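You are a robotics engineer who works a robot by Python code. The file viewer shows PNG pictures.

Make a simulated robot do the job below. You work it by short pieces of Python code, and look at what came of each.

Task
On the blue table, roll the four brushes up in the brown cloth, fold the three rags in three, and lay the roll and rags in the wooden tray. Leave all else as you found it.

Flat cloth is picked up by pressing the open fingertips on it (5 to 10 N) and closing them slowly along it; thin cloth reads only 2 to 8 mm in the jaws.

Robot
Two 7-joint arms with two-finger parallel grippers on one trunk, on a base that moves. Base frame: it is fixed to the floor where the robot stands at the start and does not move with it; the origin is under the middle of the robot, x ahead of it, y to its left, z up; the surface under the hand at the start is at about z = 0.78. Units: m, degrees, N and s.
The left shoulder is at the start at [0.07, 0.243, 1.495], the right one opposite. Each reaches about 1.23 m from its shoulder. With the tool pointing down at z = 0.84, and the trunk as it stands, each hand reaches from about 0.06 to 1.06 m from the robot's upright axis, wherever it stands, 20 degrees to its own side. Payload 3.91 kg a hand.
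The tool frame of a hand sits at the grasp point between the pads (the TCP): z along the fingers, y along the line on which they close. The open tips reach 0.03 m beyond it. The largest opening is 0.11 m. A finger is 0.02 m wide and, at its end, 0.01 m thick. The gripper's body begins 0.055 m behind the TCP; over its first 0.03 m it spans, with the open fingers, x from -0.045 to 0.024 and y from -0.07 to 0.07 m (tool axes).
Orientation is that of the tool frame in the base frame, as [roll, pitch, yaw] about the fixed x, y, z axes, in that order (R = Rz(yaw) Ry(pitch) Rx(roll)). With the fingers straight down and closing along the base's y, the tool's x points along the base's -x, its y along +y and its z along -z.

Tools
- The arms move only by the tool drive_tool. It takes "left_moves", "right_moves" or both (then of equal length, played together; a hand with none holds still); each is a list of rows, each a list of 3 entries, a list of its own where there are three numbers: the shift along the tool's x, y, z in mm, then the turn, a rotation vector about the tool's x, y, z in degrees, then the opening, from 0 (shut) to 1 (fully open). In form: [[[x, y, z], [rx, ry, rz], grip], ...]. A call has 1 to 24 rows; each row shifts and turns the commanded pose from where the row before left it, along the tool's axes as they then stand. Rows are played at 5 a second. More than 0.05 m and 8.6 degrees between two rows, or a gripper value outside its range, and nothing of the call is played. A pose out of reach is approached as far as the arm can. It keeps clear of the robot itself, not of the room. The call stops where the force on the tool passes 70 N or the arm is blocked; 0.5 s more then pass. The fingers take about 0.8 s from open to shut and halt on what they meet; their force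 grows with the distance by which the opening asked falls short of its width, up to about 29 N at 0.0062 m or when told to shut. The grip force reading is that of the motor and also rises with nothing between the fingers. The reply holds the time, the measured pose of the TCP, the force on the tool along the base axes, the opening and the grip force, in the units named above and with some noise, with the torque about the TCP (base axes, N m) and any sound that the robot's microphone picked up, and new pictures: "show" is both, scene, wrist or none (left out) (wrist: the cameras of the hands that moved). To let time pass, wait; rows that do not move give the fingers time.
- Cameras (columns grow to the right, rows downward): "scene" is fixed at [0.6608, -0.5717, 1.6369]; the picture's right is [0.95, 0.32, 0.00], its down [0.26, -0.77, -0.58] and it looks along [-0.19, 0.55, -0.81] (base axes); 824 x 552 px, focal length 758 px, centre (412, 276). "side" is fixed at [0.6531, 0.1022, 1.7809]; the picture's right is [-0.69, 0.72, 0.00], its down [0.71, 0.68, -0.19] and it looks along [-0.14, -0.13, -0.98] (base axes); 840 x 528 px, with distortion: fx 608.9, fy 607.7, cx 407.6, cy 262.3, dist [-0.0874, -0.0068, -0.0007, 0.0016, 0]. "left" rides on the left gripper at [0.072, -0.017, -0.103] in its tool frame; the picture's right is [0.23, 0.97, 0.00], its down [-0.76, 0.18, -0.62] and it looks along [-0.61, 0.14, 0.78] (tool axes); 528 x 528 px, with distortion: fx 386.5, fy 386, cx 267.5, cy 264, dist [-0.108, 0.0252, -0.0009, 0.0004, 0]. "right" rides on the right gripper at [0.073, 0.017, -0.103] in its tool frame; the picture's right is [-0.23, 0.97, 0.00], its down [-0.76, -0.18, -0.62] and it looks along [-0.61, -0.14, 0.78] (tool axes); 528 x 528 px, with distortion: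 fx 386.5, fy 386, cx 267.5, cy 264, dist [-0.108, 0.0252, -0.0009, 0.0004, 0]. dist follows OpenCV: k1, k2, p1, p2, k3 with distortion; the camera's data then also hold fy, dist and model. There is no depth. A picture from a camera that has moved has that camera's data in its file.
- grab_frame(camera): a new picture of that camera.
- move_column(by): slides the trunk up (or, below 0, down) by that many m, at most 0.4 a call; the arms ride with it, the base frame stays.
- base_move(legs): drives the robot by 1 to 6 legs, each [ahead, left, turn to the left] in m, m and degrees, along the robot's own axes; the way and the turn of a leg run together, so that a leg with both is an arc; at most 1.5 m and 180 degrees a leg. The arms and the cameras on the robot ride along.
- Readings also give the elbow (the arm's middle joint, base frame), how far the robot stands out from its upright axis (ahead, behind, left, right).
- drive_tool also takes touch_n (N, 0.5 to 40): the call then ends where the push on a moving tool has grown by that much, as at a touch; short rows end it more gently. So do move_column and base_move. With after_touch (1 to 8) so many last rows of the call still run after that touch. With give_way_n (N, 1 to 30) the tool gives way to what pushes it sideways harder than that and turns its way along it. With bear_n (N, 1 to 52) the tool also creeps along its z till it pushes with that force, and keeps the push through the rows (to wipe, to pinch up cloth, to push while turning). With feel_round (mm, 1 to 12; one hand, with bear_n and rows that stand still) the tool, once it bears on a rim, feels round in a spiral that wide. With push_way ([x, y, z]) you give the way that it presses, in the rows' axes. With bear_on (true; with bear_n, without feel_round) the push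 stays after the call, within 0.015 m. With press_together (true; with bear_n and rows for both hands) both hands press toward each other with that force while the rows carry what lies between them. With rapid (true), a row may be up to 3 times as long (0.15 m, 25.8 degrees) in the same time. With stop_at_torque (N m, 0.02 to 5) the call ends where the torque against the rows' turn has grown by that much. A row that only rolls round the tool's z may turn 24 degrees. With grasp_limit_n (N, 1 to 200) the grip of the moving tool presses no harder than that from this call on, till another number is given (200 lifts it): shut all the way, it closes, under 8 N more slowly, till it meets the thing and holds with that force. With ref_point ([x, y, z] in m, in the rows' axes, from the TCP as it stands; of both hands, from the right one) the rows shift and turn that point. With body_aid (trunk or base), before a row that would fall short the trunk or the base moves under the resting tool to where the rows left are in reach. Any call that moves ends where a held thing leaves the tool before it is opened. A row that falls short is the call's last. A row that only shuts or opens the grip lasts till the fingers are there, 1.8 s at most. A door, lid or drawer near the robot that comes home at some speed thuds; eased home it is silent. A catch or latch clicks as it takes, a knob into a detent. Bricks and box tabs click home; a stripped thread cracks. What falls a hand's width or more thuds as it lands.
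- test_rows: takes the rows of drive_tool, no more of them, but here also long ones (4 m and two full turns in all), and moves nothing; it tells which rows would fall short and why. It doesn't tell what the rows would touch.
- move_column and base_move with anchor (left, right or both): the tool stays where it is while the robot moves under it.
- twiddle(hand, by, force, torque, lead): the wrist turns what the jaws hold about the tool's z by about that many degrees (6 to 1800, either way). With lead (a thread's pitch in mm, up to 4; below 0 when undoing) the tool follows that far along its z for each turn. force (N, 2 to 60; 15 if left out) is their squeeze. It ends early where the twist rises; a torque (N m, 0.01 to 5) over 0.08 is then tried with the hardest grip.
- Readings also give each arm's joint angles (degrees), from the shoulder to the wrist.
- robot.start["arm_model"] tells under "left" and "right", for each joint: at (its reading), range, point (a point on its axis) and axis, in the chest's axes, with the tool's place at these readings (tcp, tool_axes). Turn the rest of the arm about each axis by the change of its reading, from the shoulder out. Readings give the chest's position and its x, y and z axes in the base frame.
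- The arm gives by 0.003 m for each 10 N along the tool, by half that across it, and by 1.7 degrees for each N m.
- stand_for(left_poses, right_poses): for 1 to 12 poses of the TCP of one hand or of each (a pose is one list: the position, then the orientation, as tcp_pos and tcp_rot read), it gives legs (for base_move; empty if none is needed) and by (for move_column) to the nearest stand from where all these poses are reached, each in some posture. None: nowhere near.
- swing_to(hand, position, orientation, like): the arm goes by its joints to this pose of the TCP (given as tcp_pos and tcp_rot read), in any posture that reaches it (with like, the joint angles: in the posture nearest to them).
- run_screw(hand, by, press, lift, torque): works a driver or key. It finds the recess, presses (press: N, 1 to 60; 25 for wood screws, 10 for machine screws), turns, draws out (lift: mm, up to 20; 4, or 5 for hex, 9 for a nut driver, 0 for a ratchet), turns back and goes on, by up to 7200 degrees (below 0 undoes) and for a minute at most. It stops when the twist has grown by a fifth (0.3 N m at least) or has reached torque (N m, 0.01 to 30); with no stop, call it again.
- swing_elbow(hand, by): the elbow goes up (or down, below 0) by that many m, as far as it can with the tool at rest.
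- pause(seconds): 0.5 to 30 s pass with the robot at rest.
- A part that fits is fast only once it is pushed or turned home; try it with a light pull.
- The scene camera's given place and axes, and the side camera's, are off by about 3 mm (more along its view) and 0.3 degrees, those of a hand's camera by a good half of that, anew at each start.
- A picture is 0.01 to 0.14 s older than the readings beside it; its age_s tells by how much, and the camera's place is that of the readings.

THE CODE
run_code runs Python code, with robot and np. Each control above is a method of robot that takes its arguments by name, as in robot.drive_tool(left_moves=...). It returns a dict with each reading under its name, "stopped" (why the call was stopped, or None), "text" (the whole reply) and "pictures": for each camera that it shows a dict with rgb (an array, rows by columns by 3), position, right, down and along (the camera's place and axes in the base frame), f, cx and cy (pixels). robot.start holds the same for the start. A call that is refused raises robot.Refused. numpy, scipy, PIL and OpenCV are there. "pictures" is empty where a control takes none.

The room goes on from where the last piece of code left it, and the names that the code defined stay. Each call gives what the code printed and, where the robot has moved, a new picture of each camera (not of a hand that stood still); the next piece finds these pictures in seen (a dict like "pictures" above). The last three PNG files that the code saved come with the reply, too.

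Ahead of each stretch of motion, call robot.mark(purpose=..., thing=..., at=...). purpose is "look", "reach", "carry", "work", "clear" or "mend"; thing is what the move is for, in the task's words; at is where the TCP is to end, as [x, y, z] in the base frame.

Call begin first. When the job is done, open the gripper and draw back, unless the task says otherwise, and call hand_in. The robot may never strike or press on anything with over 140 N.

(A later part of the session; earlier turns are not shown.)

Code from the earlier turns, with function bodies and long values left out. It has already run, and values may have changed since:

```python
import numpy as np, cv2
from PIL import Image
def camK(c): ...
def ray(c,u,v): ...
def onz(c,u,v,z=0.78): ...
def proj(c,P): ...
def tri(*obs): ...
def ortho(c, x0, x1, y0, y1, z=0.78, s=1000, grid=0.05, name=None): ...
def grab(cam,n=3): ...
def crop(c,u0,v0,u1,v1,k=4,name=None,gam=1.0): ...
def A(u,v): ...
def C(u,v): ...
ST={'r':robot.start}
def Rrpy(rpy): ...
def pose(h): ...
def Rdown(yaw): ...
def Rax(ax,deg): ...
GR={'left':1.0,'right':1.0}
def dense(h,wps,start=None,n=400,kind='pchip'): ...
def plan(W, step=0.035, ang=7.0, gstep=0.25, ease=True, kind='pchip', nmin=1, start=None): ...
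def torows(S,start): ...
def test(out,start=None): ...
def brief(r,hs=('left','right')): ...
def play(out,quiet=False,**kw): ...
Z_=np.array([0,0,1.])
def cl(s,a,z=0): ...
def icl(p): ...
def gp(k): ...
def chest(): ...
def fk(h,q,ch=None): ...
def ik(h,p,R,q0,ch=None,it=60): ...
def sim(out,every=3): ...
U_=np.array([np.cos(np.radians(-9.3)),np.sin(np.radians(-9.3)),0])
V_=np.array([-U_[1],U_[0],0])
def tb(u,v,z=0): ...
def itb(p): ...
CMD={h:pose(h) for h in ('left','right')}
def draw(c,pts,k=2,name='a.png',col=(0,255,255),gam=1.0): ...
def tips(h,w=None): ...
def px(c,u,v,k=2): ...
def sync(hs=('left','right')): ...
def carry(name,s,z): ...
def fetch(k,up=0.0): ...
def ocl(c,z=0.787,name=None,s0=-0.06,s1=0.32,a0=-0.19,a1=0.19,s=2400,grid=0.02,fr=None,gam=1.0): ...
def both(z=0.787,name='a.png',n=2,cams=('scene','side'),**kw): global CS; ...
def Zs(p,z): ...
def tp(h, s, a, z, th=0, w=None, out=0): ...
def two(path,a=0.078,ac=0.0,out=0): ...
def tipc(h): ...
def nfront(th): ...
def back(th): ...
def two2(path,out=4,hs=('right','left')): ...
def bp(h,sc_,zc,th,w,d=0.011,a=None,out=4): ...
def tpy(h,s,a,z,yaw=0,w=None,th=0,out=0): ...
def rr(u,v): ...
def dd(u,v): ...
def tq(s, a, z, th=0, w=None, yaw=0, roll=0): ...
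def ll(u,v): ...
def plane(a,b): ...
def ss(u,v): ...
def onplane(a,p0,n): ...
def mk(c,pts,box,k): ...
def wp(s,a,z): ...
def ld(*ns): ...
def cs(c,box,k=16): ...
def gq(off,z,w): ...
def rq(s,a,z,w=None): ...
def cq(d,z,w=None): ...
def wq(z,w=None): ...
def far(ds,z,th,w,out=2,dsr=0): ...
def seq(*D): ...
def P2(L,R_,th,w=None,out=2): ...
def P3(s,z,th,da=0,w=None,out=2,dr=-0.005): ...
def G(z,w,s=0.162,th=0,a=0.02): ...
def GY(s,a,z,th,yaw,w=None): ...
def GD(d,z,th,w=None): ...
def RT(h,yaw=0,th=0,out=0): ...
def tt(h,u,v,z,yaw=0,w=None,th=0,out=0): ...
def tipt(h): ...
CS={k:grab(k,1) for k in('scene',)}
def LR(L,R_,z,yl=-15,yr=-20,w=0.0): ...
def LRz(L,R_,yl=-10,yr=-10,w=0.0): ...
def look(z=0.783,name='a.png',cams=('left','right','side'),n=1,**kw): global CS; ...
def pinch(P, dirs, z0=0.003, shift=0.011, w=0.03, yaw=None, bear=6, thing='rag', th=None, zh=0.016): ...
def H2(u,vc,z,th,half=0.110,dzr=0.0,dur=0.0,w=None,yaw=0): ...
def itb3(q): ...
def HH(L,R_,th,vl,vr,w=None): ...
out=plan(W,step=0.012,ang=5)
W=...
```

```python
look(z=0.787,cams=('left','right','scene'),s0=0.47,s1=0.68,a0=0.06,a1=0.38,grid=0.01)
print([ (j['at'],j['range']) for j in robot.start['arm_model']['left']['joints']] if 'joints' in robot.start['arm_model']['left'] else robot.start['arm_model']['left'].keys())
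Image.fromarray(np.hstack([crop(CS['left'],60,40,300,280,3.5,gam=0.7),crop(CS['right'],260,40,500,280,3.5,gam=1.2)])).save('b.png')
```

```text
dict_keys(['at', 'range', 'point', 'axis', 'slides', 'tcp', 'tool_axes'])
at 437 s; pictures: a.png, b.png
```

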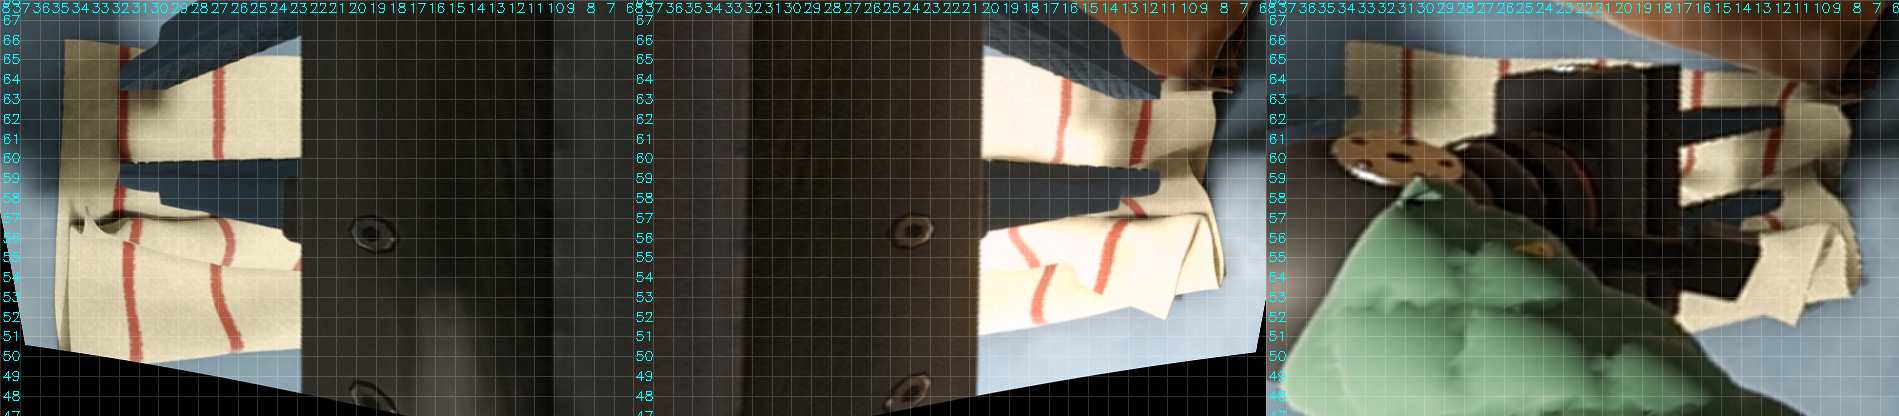

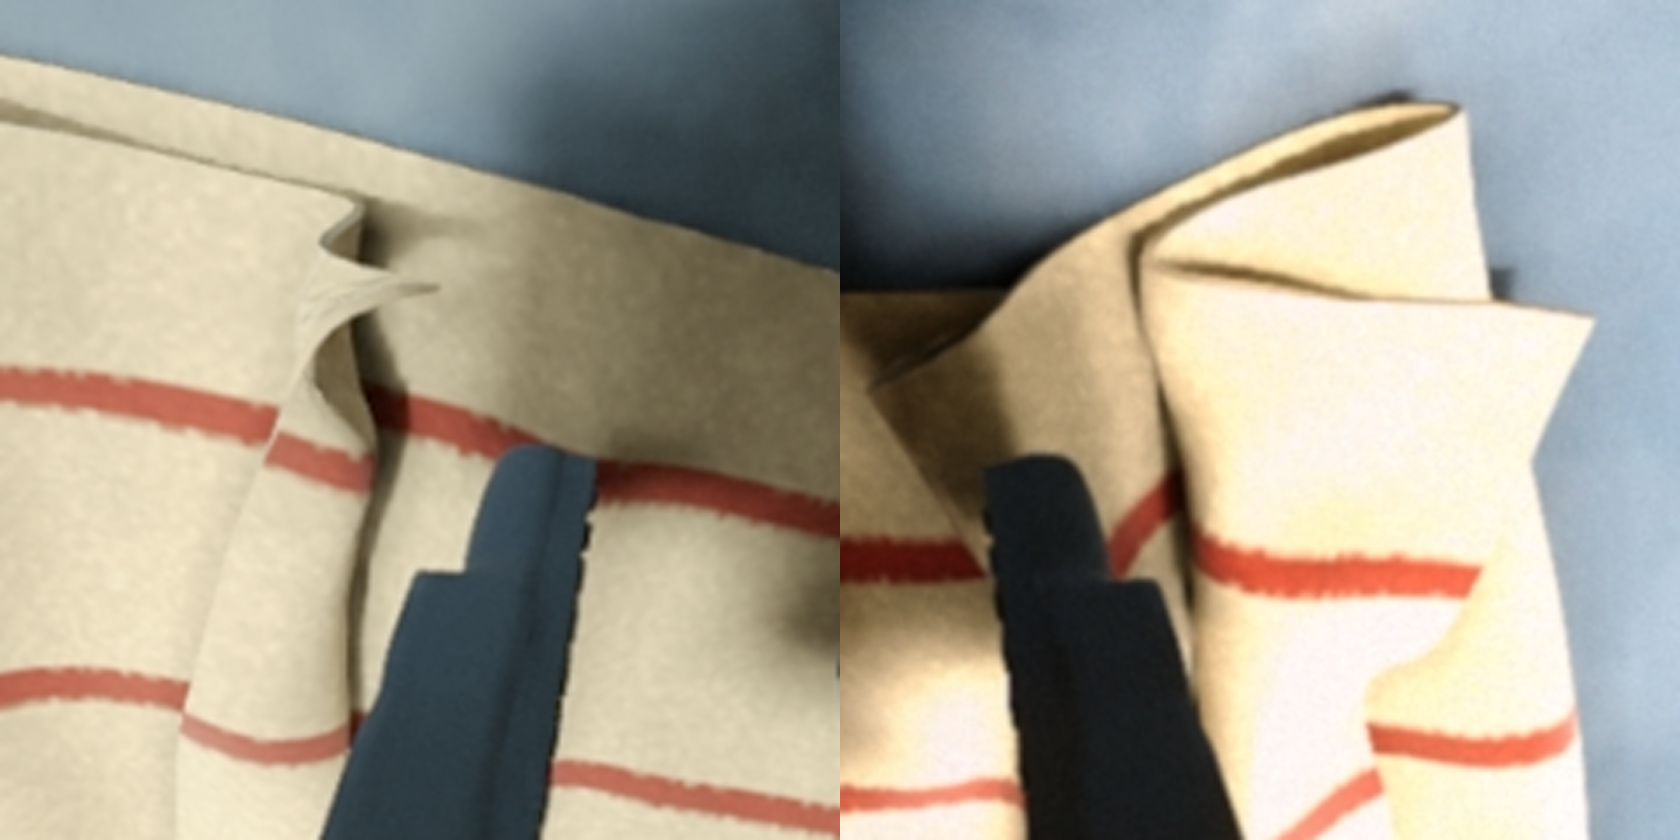

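```python
sync()
W={'left':[tt('left',0.65,0.324,0.02,w=0.025),tt('left',0.657,0.325,0.003,w=0.025)],'right':[tt('right',0.55,0.105,0.03,w=0.004),tt('right',0.543,0.103,0.005,w=0.0)]}
robot.mark(purpose='mend',thing='beige rag',at=list(W['right'][-1][0]))
r=play(plan(W,step=0.02),quiet=True); print(r['left_contact_force'],r['right_contact_force'],tipt('right'))
sync()
W={'left':[(CMD['left'][0]-0.010*U_,None,0.0)],'right':[(CMD['right'][0]-0.048*U_-0.002*V_,None,0.0)]}
r=play(plan(W,ease=False,nmin=8),bear_n=5); print(tipt('left'),tipt('right'))
look(cams=('scene','side'),s0=0.44,s1=0.70,a0=0.06,a1=0.40)
```

```text
[-0.5, 0.1, 0.4] [-0.3, -0.2, 0.5] [0.5434 0.102  0.0043]
  err left [ 0.4  0.1 -1.5] 0.14
  err right [ 1.1  0.1 -1.3] 0.3
t 440.9 stopped: None
  left pos [0.691, 0.2166, 0.8113] rot [-179.9, -0.2, 80.8] F [0.4, -0.3, 5.2] w 0.0 gf 2.9 elb [0.459, 0.6579, 1.082] q [32.2, 26.5, -65.8, 92.3, 39.8, -84.6, -33.5]
  right pos [0.5061, 0.0188, 0.813] rot [-179.6, 0.0, -99.2] F [1.4, -0.2, 5.7] w 0.0 gf 12.4 elb [0.215, -0.37, 1.139] q [27.2, 45.1, -73.5, 111.8, 38.4, -77.7, -23.7]
  > left joints allow a turn about the tool's z of: [160.0, -210.0]
  > right joints allow a turn about the tool's z of: [250.0, -190.0]
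[0.6469 0.3255 0.0013] [0.4966 0.1003 0.003 ]
at 441 s; pictures: scene, right, left, side, a.png
```

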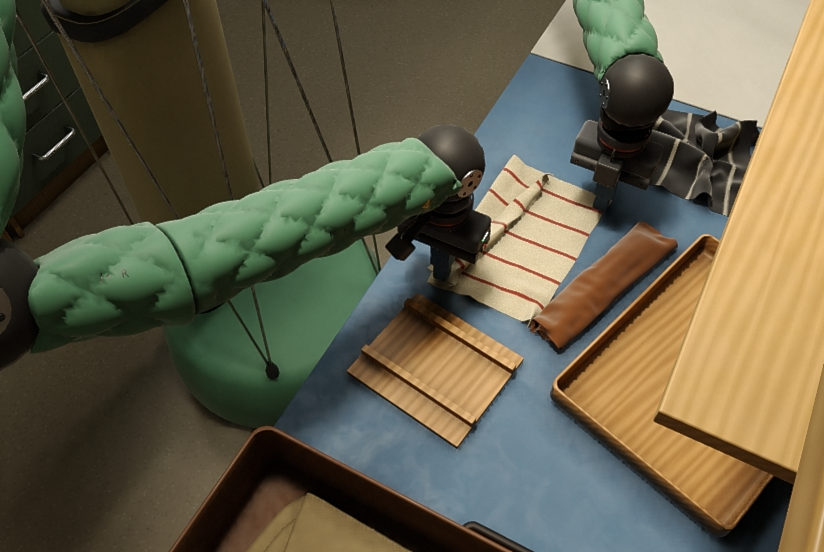

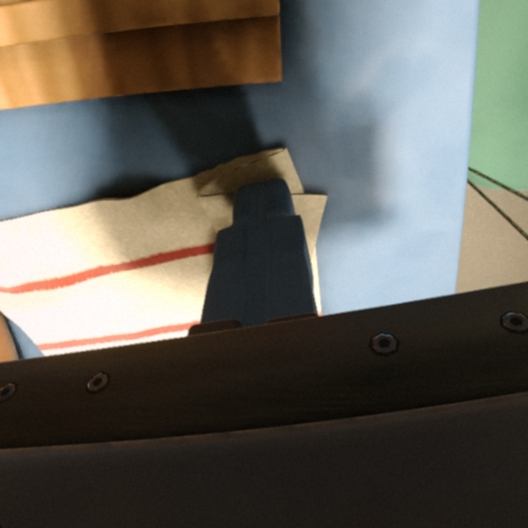

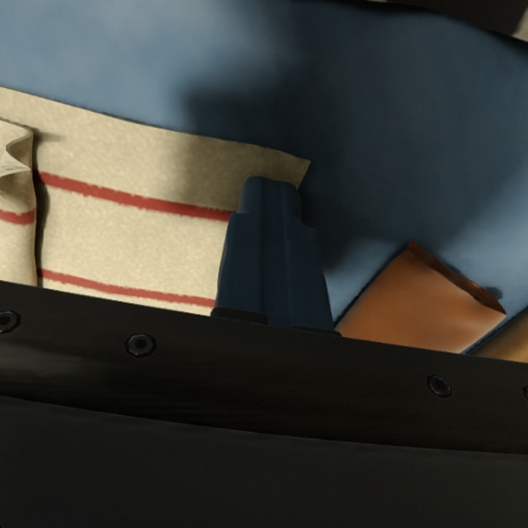

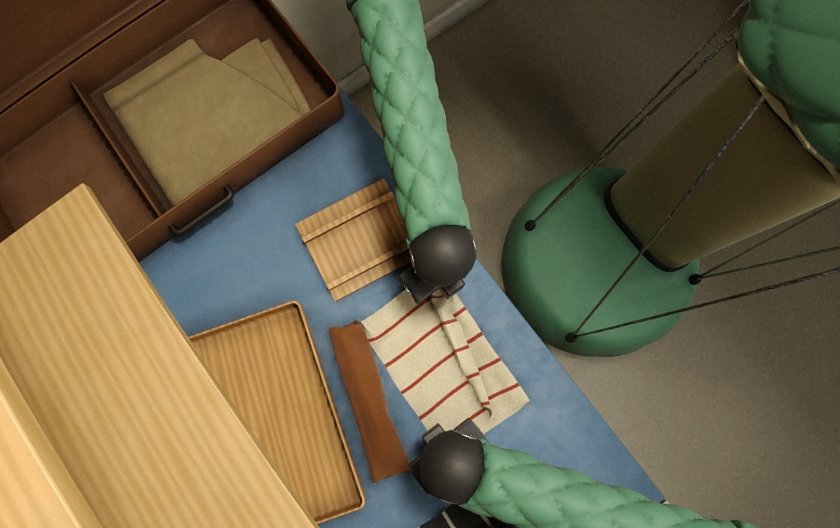

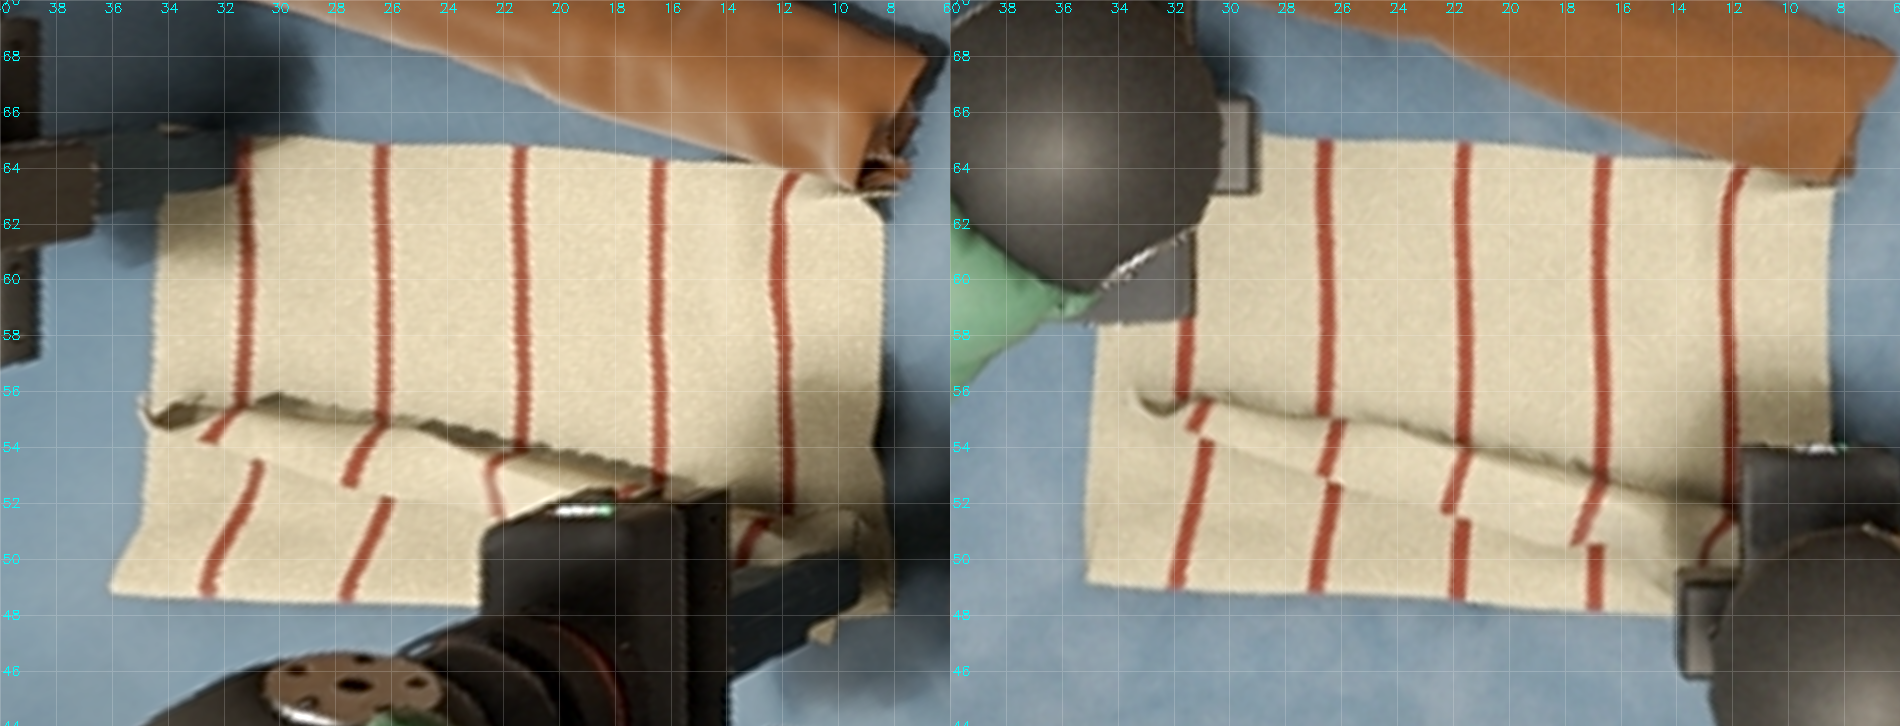

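```python
sync()
W={'left':[(CMD['left'][0]-0.018*U_-0.001*Z_,None,0.0)],'right':[(CMD['right'][0]-0.040*U_-0.001*Z_,None,0.0)]}
robot.mark(purpose='mend',thing='beige rag',at=list(W['right'][-1][0]))
r=play(plan(W,ease=False,nmin=4),quiet=True)
W={'left':[tt('left',0.629,0.325,0.010,w=0.004),tt('left',0.63,0.323,0.022,w=0.02),tt('left',0.63,0.321,0.025,w=0.025,th=3)],'right':[tt('right',0.458,0.101,0.022,w=0.004),tt('right',0.53,0.106,0.04,w=0.02),tt('right',0.598,0.112,0.028,w=0.025,th=3)]}
r=play(plan(W,step=0.025))
look(cams=('left','right'),s0=0.54,s1=0.68,a0=0.06,a1=0.38,grid=0.01,z=0.7815)
```

```text
err left [ 0.2 -0.2 -1.4] 0.32
  err right [-1.2  0.4 -1.9] 0.24
t 445.0 stopped: None
  left pos [0.6753, 0.2145, 0.8336] rot [-177.0, -0.3, 80.8] F [-0.8, -0.3, 0.6] w 0.025 gf 0.1 elb [0.46, 0.662, 1.083] q [32.3, 26.9, -65.2, 95.3, 42.3, -88.5, -32.3]
  right pos [0.6086, 0.014, 0.8361] rot [176.9, -0.2, -99.2] F [0.0, -0.2, -0.2] w 0.0248 gf 0.0 elb [0.278, -0.343, 1.14] q [33.8, 40.0, -70.3, 102.8, 47.8, -82.0, -30.9]
  > left joints allow a turn about the tool's z of: [160.0, -210.0]
  > right joints allow a turn about the tool's z of: [260.0, -150.0]
at 445 s; pictures: scene, right, left, side, a.png
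```

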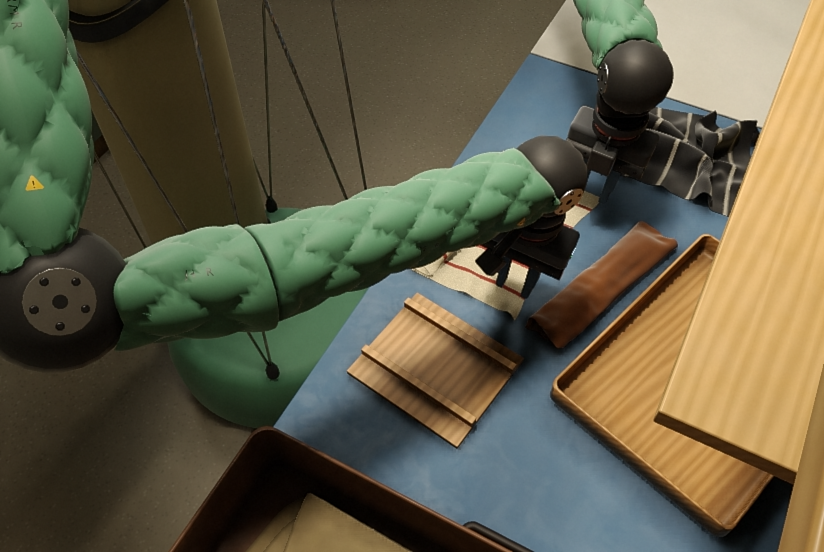

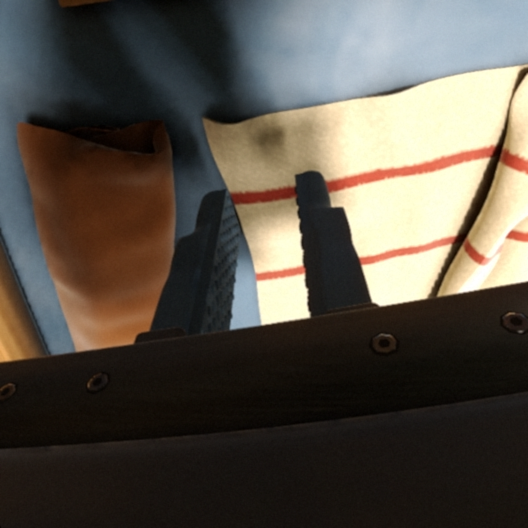

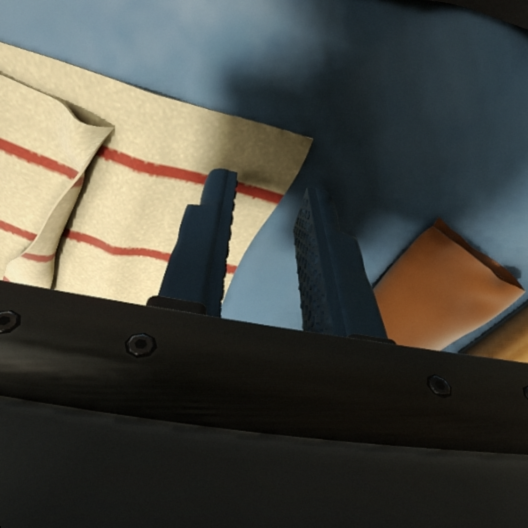

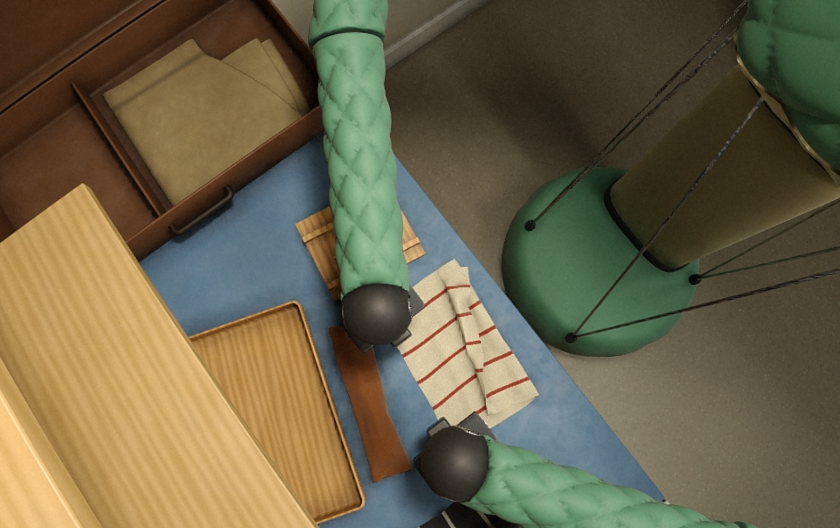

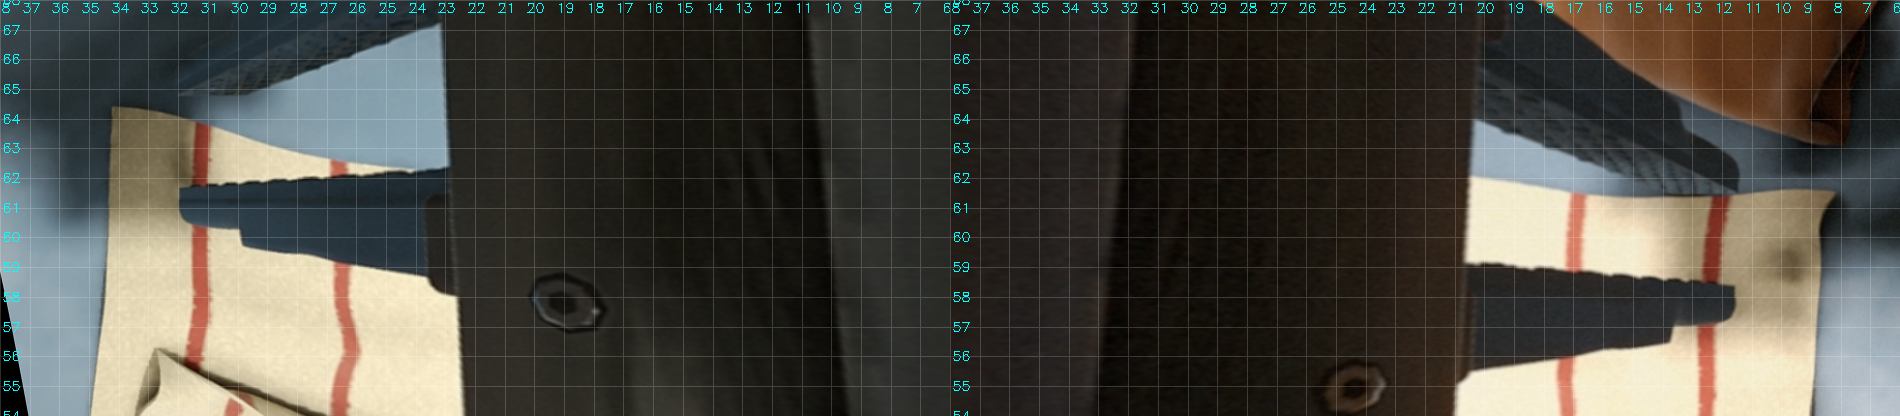

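```python
import inspect
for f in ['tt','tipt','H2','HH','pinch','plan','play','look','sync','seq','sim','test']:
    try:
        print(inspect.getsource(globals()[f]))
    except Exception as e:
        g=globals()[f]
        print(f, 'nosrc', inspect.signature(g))
print(tipt('left'),tipt('right'))
for cam in ['scene','side','left','right']:
    c=grab(cam,1)
print(type(c), c.keys() if hasattr(c,'keys') else None)
```

```text
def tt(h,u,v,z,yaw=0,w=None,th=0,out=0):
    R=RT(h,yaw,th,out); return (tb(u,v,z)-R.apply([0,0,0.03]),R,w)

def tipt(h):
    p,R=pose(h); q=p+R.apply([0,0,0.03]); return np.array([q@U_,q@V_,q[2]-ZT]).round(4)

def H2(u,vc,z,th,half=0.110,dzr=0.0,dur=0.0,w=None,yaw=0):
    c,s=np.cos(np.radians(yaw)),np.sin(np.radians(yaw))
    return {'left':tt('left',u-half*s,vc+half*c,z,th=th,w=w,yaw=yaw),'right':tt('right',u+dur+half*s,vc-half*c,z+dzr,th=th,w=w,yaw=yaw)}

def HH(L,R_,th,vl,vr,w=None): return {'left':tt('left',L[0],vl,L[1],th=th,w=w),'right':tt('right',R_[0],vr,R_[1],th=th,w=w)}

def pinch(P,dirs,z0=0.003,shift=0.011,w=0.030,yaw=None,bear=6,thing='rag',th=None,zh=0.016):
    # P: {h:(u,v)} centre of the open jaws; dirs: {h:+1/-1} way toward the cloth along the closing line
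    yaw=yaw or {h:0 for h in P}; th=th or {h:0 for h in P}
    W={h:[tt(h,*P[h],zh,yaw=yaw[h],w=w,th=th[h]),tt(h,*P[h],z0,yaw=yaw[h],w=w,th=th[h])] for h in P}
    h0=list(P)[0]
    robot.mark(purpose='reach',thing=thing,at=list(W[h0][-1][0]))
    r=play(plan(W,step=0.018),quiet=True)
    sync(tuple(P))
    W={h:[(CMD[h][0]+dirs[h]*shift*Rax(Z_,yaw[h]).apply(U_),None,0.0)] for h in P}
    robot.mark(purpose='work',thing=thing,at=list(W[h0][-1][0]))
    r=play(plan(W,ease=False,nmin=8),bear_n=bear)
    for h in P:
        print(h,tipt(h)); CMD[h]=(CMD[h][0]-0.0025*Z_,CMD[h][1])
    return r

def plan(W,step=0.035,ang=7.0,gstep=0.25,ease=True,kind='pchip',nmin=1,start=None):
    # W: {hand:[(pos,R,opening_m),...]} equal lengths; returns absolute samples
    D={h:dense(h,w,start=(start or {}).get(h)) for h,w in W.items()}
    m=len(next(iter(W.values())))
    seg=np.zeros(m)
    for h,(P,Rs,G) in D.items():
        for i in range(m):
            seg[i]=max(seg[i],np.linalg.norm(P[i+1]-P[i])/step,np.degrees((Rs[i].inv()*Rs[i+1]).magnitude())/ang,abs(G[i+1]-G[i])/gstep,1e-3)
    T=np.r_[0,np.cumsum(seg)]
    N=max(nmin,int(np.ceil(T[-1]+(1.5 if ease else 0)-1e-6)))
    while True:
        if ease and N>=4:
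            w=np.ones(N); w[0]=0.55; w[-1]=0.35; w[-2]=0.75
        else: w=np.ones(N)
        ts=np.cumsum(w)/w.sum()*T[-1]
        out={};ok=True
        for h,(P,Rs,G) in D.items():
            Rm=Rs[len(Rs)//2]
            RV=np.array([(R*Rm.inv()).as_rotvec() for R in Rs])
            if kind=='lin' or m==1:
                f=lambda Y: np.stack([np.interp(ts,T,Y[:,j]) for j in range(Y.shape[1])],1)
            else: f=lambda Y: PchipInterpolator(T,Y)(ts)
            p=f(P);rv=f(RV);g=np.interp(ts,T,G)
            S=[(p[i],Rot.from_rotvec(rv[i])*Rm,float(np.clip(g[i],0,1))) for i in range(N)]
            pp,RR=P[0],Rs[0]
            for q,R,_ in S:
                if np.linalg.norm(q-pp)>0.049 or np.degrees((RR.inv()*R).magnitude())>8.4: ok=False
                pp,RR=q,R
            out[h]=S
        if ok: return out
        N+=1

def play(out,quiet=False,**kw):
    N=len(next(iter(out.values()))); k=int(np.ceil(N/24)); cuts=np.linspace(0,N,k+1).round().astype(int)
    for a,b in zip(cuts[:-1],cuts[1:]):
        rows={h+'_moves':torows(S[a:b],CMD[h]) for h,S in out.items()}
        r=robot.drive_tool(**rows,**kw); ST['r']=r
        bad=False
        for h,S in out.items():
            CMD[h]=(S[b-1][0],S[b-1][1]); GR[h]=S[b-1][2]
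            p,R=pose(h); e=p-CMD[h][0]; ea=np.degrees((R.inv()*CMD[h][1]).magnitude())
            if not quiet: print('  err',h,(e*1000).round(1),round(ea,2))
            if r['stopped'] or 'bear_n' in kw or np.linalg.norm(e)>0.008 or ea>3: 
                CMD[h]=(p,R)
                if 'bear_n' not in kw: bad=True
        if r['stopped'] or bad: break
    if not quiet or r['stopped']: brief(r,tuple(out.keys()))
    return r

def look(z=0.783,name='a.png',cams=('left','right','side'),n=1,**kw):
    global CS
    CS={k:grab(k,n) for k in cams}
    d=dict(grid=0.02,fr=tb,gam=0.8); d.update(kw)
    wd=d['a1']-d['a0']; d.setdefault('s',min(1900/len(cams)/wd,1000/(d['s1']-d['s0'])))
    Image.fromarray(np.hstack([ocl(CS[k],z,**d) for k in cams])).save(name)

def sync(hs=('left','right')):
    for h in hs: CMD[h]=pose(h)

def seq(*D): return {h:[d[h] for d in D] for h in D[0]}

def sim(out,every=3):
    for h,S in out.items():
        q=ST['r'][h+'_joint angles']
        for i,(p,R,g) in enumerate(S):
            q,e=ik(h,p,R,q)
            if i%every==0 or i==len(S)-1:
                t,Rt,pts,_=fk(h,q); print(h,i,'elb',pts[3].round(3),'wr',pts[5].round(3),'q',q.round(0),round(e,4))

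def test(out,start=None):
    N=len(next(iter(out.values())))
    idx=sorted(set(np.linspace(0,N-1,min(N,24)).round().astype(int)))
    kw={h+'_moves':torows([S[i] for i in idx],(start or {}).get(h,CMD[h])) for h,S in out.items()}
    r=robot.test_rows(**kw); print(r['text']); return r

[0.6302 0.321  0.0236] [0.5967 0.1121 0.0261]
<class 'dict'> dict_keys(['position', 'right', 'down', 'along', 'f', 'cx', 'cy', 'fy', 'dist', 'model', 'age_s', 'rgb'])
at 445 s; pictures: none, as the robot has not moved
```

```python
CS={k:grab(k,1) for k in ['scene','side','left','right']}
Image.fromarray(np.hstack([CS['scene']['rgb'][:528],CS['side']['rgb']])).save('a.png')
Image.fromarray(np.hstack([CS['left']['rgb'],CS['right']['rgb']])).resize((1900,950),Image.LANCZOS).save('b.png')
look(0.783,'c.png',cams=('side','scene'),n=2,s0=0.38,s1=1.08,a0=-0.05,a1=0.68,grid=0.05)
```

```text
at 445 s; pictures: a.png, b.png, c.png
```

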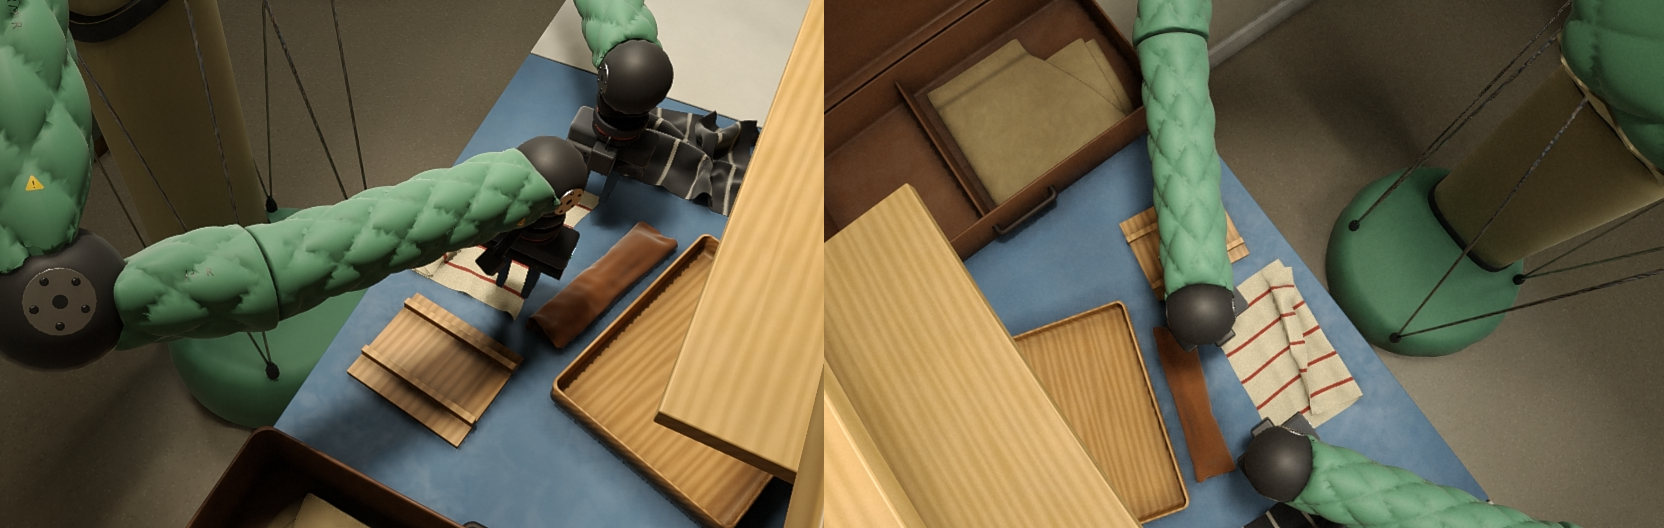

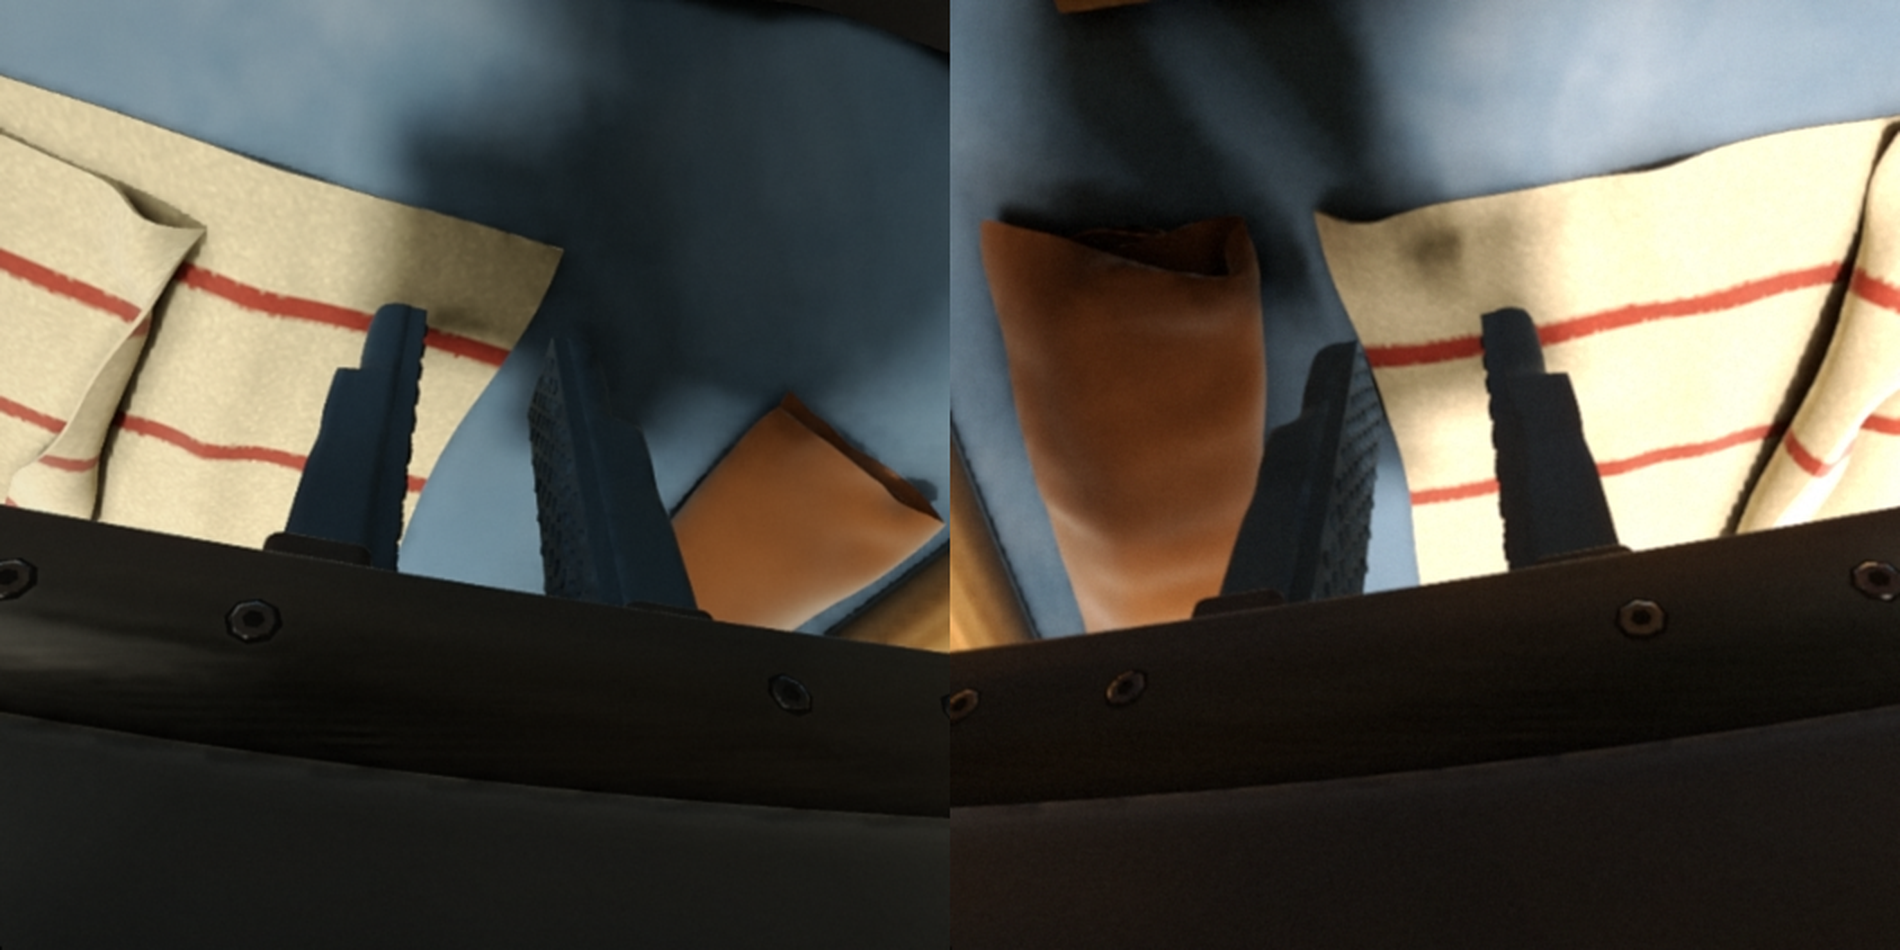

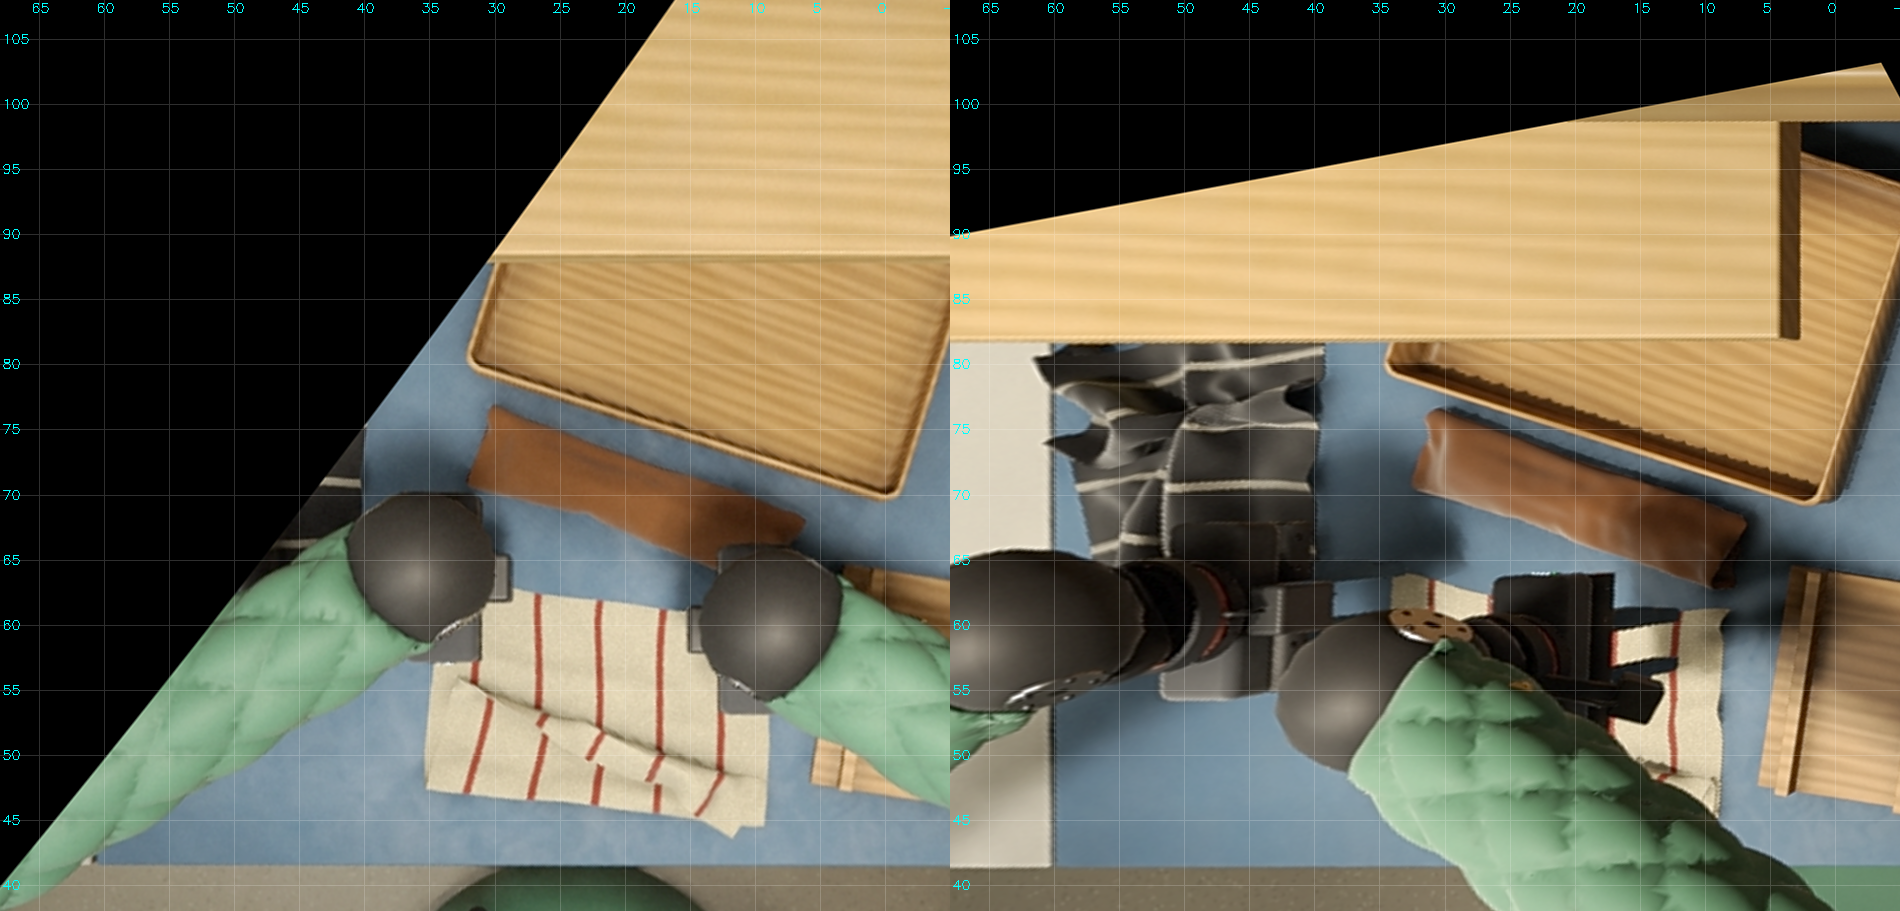

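```python
CS={k:grab(k,2) for k in ['left','right']}
A=ocl(CS['left'],0.782,s0=0.54,s1=0.70,a0=0.25,a1=0.39,grid=0.01,fr=tb,gam=0.7,s=6000)
B=ocl(CS['right'],0.782,s0=0.54,s1=0.70,a0=0.04,a1=0.18,grid=0.01,fr=tb,gam=0.7,s=6000)
Image.fromarray(np.hstack([A,B])).save('a.png')
print(GR, ST['r']['text'])
```

```text
{'left': 0.2272727272727273, 'right': 0.2272727272727273} time: 445.0
left_tcp_pos: [0.6753, 0.2145, 0.8336]
left_tcp_rot: [-177.0, -0.3, 80.8]
left_contact_force: [-0.8, -0.3, 0.6]
left_moment: [0.04, -0.14, -0.02]
left_grip_width: 0.025
left_grasp_force: 0.1
left_joint angles: [32.3, 26.9, -65.2, 95.3, 42.3, -88.5, -32.3]
left_elbow: [0.46, 0.662, 1.083]
right_tcp_pos: [0.6086, 0.014, 0.8361]
right_tcp_rot: [176.9, -0.2, -99.2]
right_contact_force: [0.0, -0.2, -0.2]
right_moment: [0.03, 0.03, -0.01]
right_grip_width: 0.0248
right_grasp_force: 0.0
right_joint angles: [33.8, 40.0, -70.3, 102.8, 47.8, -82.0, -30.9]
right_elbow: [0.278, -0.343, 1.14]
left joints allow a turn about the tool's z of: [160.0, -210.0]
right joints allow a turn about the tool's z of: [260.0, -150.0]
trunk travel left (down, up): [-0.941, -0.001]
robot x, y, heading: [0.046, 0.2639, -8.7]
stands out: [0.7, 0.27, 0.55, 0.66]
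chest position: [0.0564, 0.2606, 1.495]
chest axes: [[0.9882, -0.1528, -0.0081], [0.1528, 0.9883, 0.0009], [0.0078, -0.0021, 1.0]]
at 445 s; pictures: a.png
```

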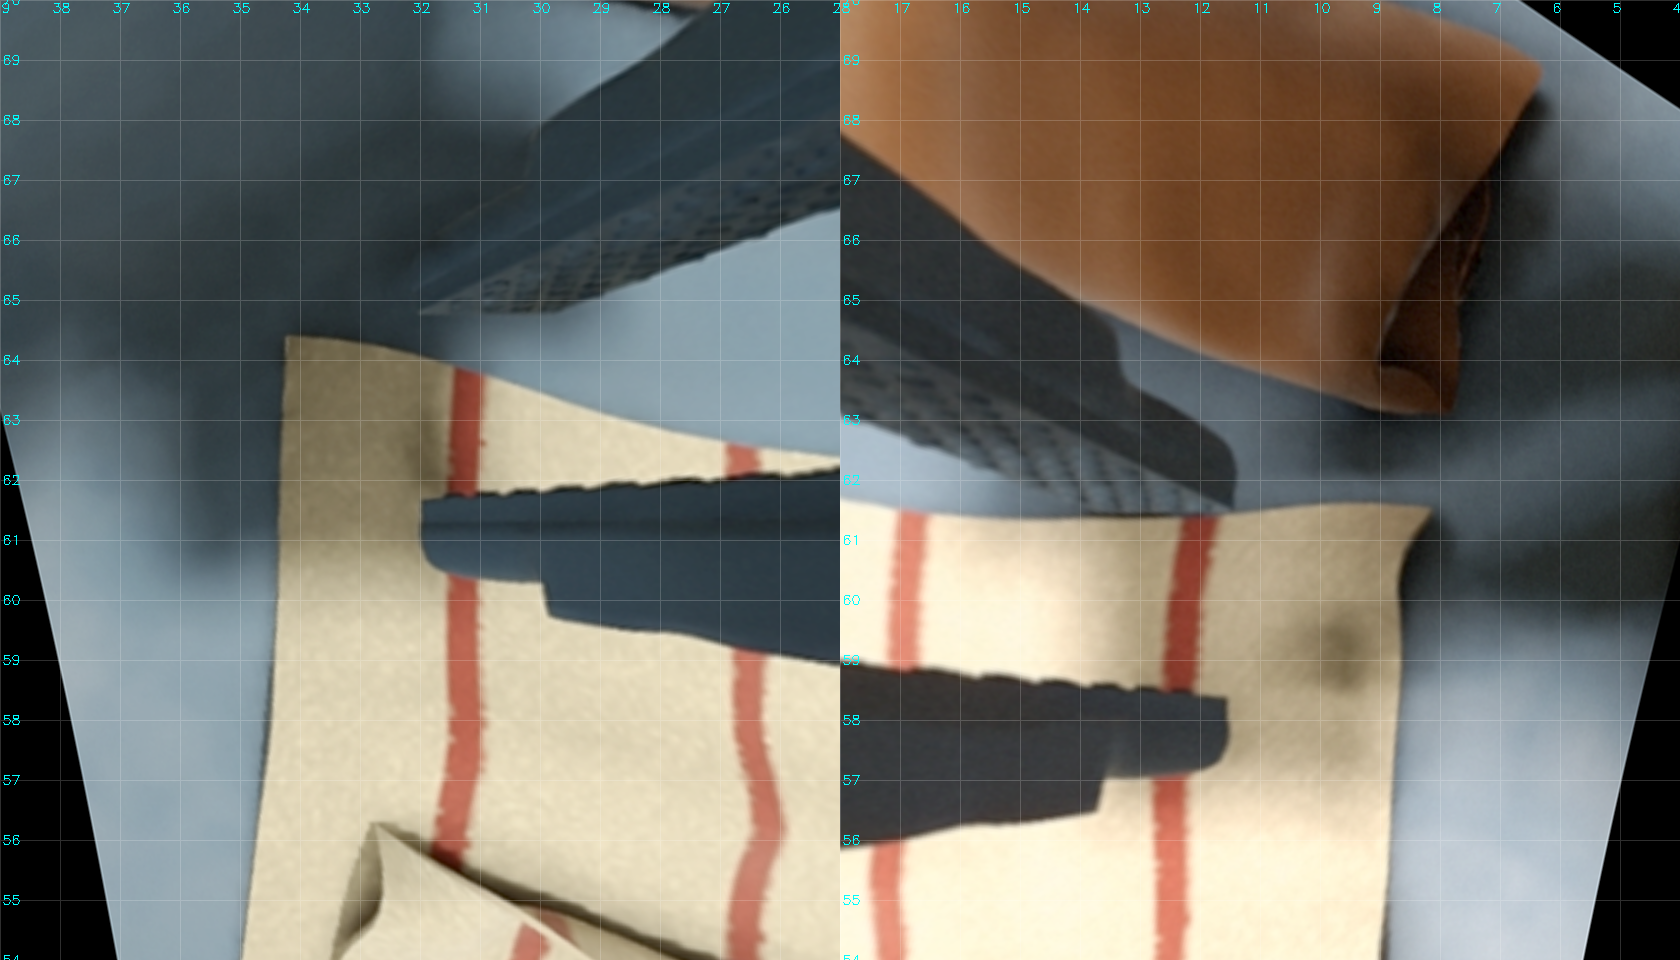

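```python
sync()
r=pinch({'left':(0.6325,0.322),'right':(0.6065,0.108)},{'left':-1,'right':-1},w=0.025,shift=0.009,th={'left':3,'right':3},thing='beige rag',zh=0.012)
```

```text
err left [ 1.5 -0.3 -1.3] 0.37
  err right [ 1.2  0.5 -1. ] 0.14
t 448.2 stopped: None
  left pos [0.6697, 0.2166, 0.8112] rot [-177.4, 0.4, 80.7] F [0.7, -0.5, 6.5] w 0.0016 gf 29.1 elb [0.451, 0.662, 1.078] q [31.2, 26.8, -65.6, 93.9, 41.3, -85.9, -33.0]
  right pos [0.6094, 0.0098, 0.8114] rot [177.3, 0.1, -99.2] F [1.1, 0.2, 4.7] w 0.0 gf 22.4 elb [0.274, -0.338, 1.133] q [32.9, 39.5, -70.5, 100.3, 46.7, -79.4, -32.2]
  > left joints allow a turn about the tool's z of: [160.0, -210.0]
  > right joints allow a turn about the tool's z of: [260.0, -150.0]
left [0.6245 0.3218 0.0012]
right [0.5984 0.1082 0.0014]
at 448 s; pictures: scene, right, left, side
```

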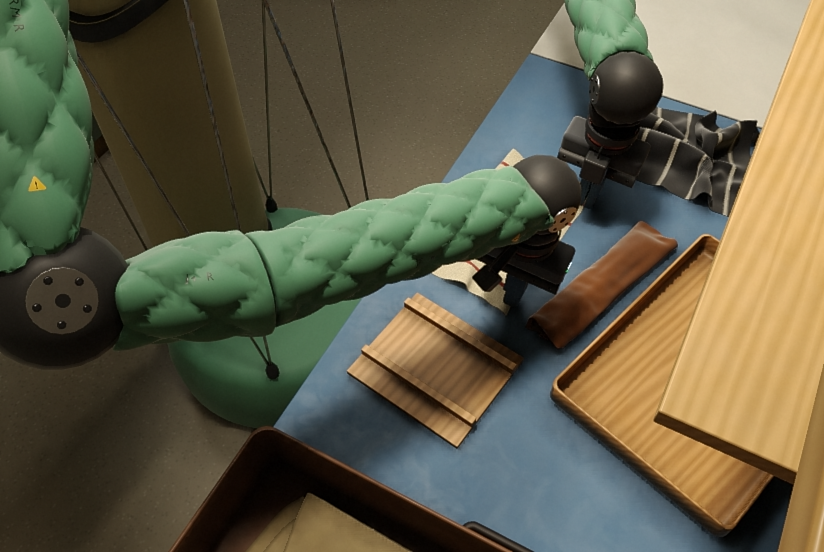

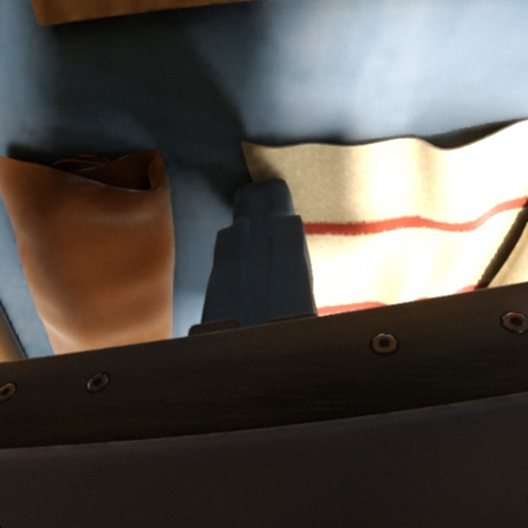

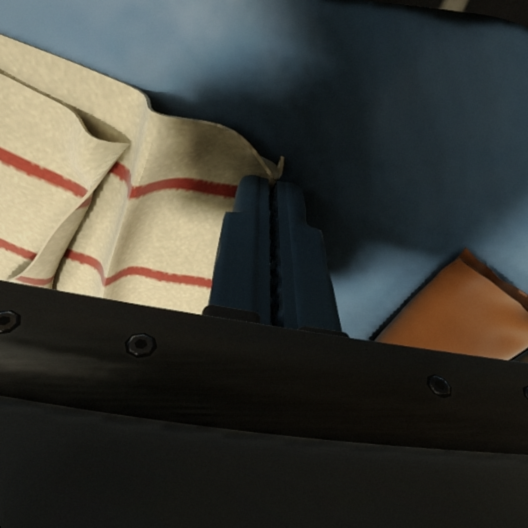

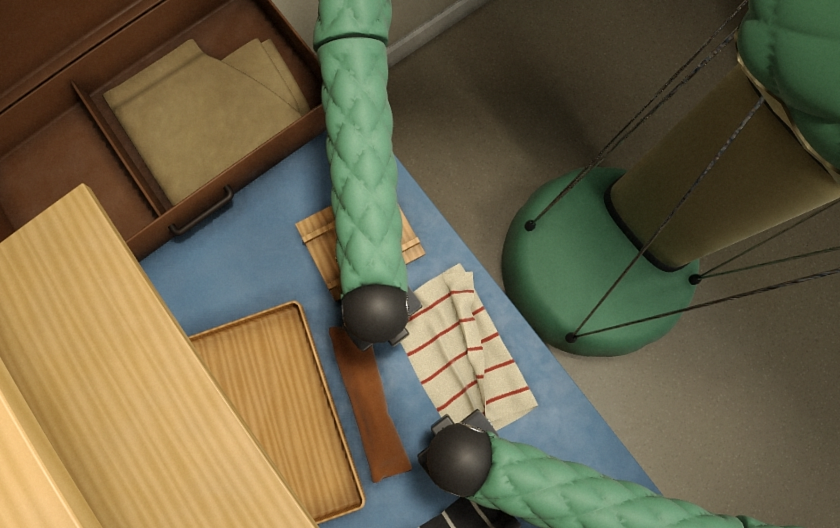

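```python
CS={k:grab(k,2) for k in ['left','right','scene']}
A=ocl(CS['scene'],0.782,s0=0.52,s1=0.68,a0=0.04,a1=0.18,grid=0.01,fr=tb,gam=0.7,s=6000)
B=ocl(CS['right'],0.782,s0=0.52,s1=0.68,a0=0.04,a1=0.18,grid=0.01,fr=tb,gam=0.7,s=6000)
Image.fromarray(np.hstack([A,B])).save('a.png')
Image.fromarray(np.hstack([CS['left']['rgb'][80:300,160:380],CS['right']['rgb'][80:300,160:380]])).resize((1800,900),Image.LANCZOS).save('b.png')
```

```text
at 448 s; pictures: a.png, b.png
```

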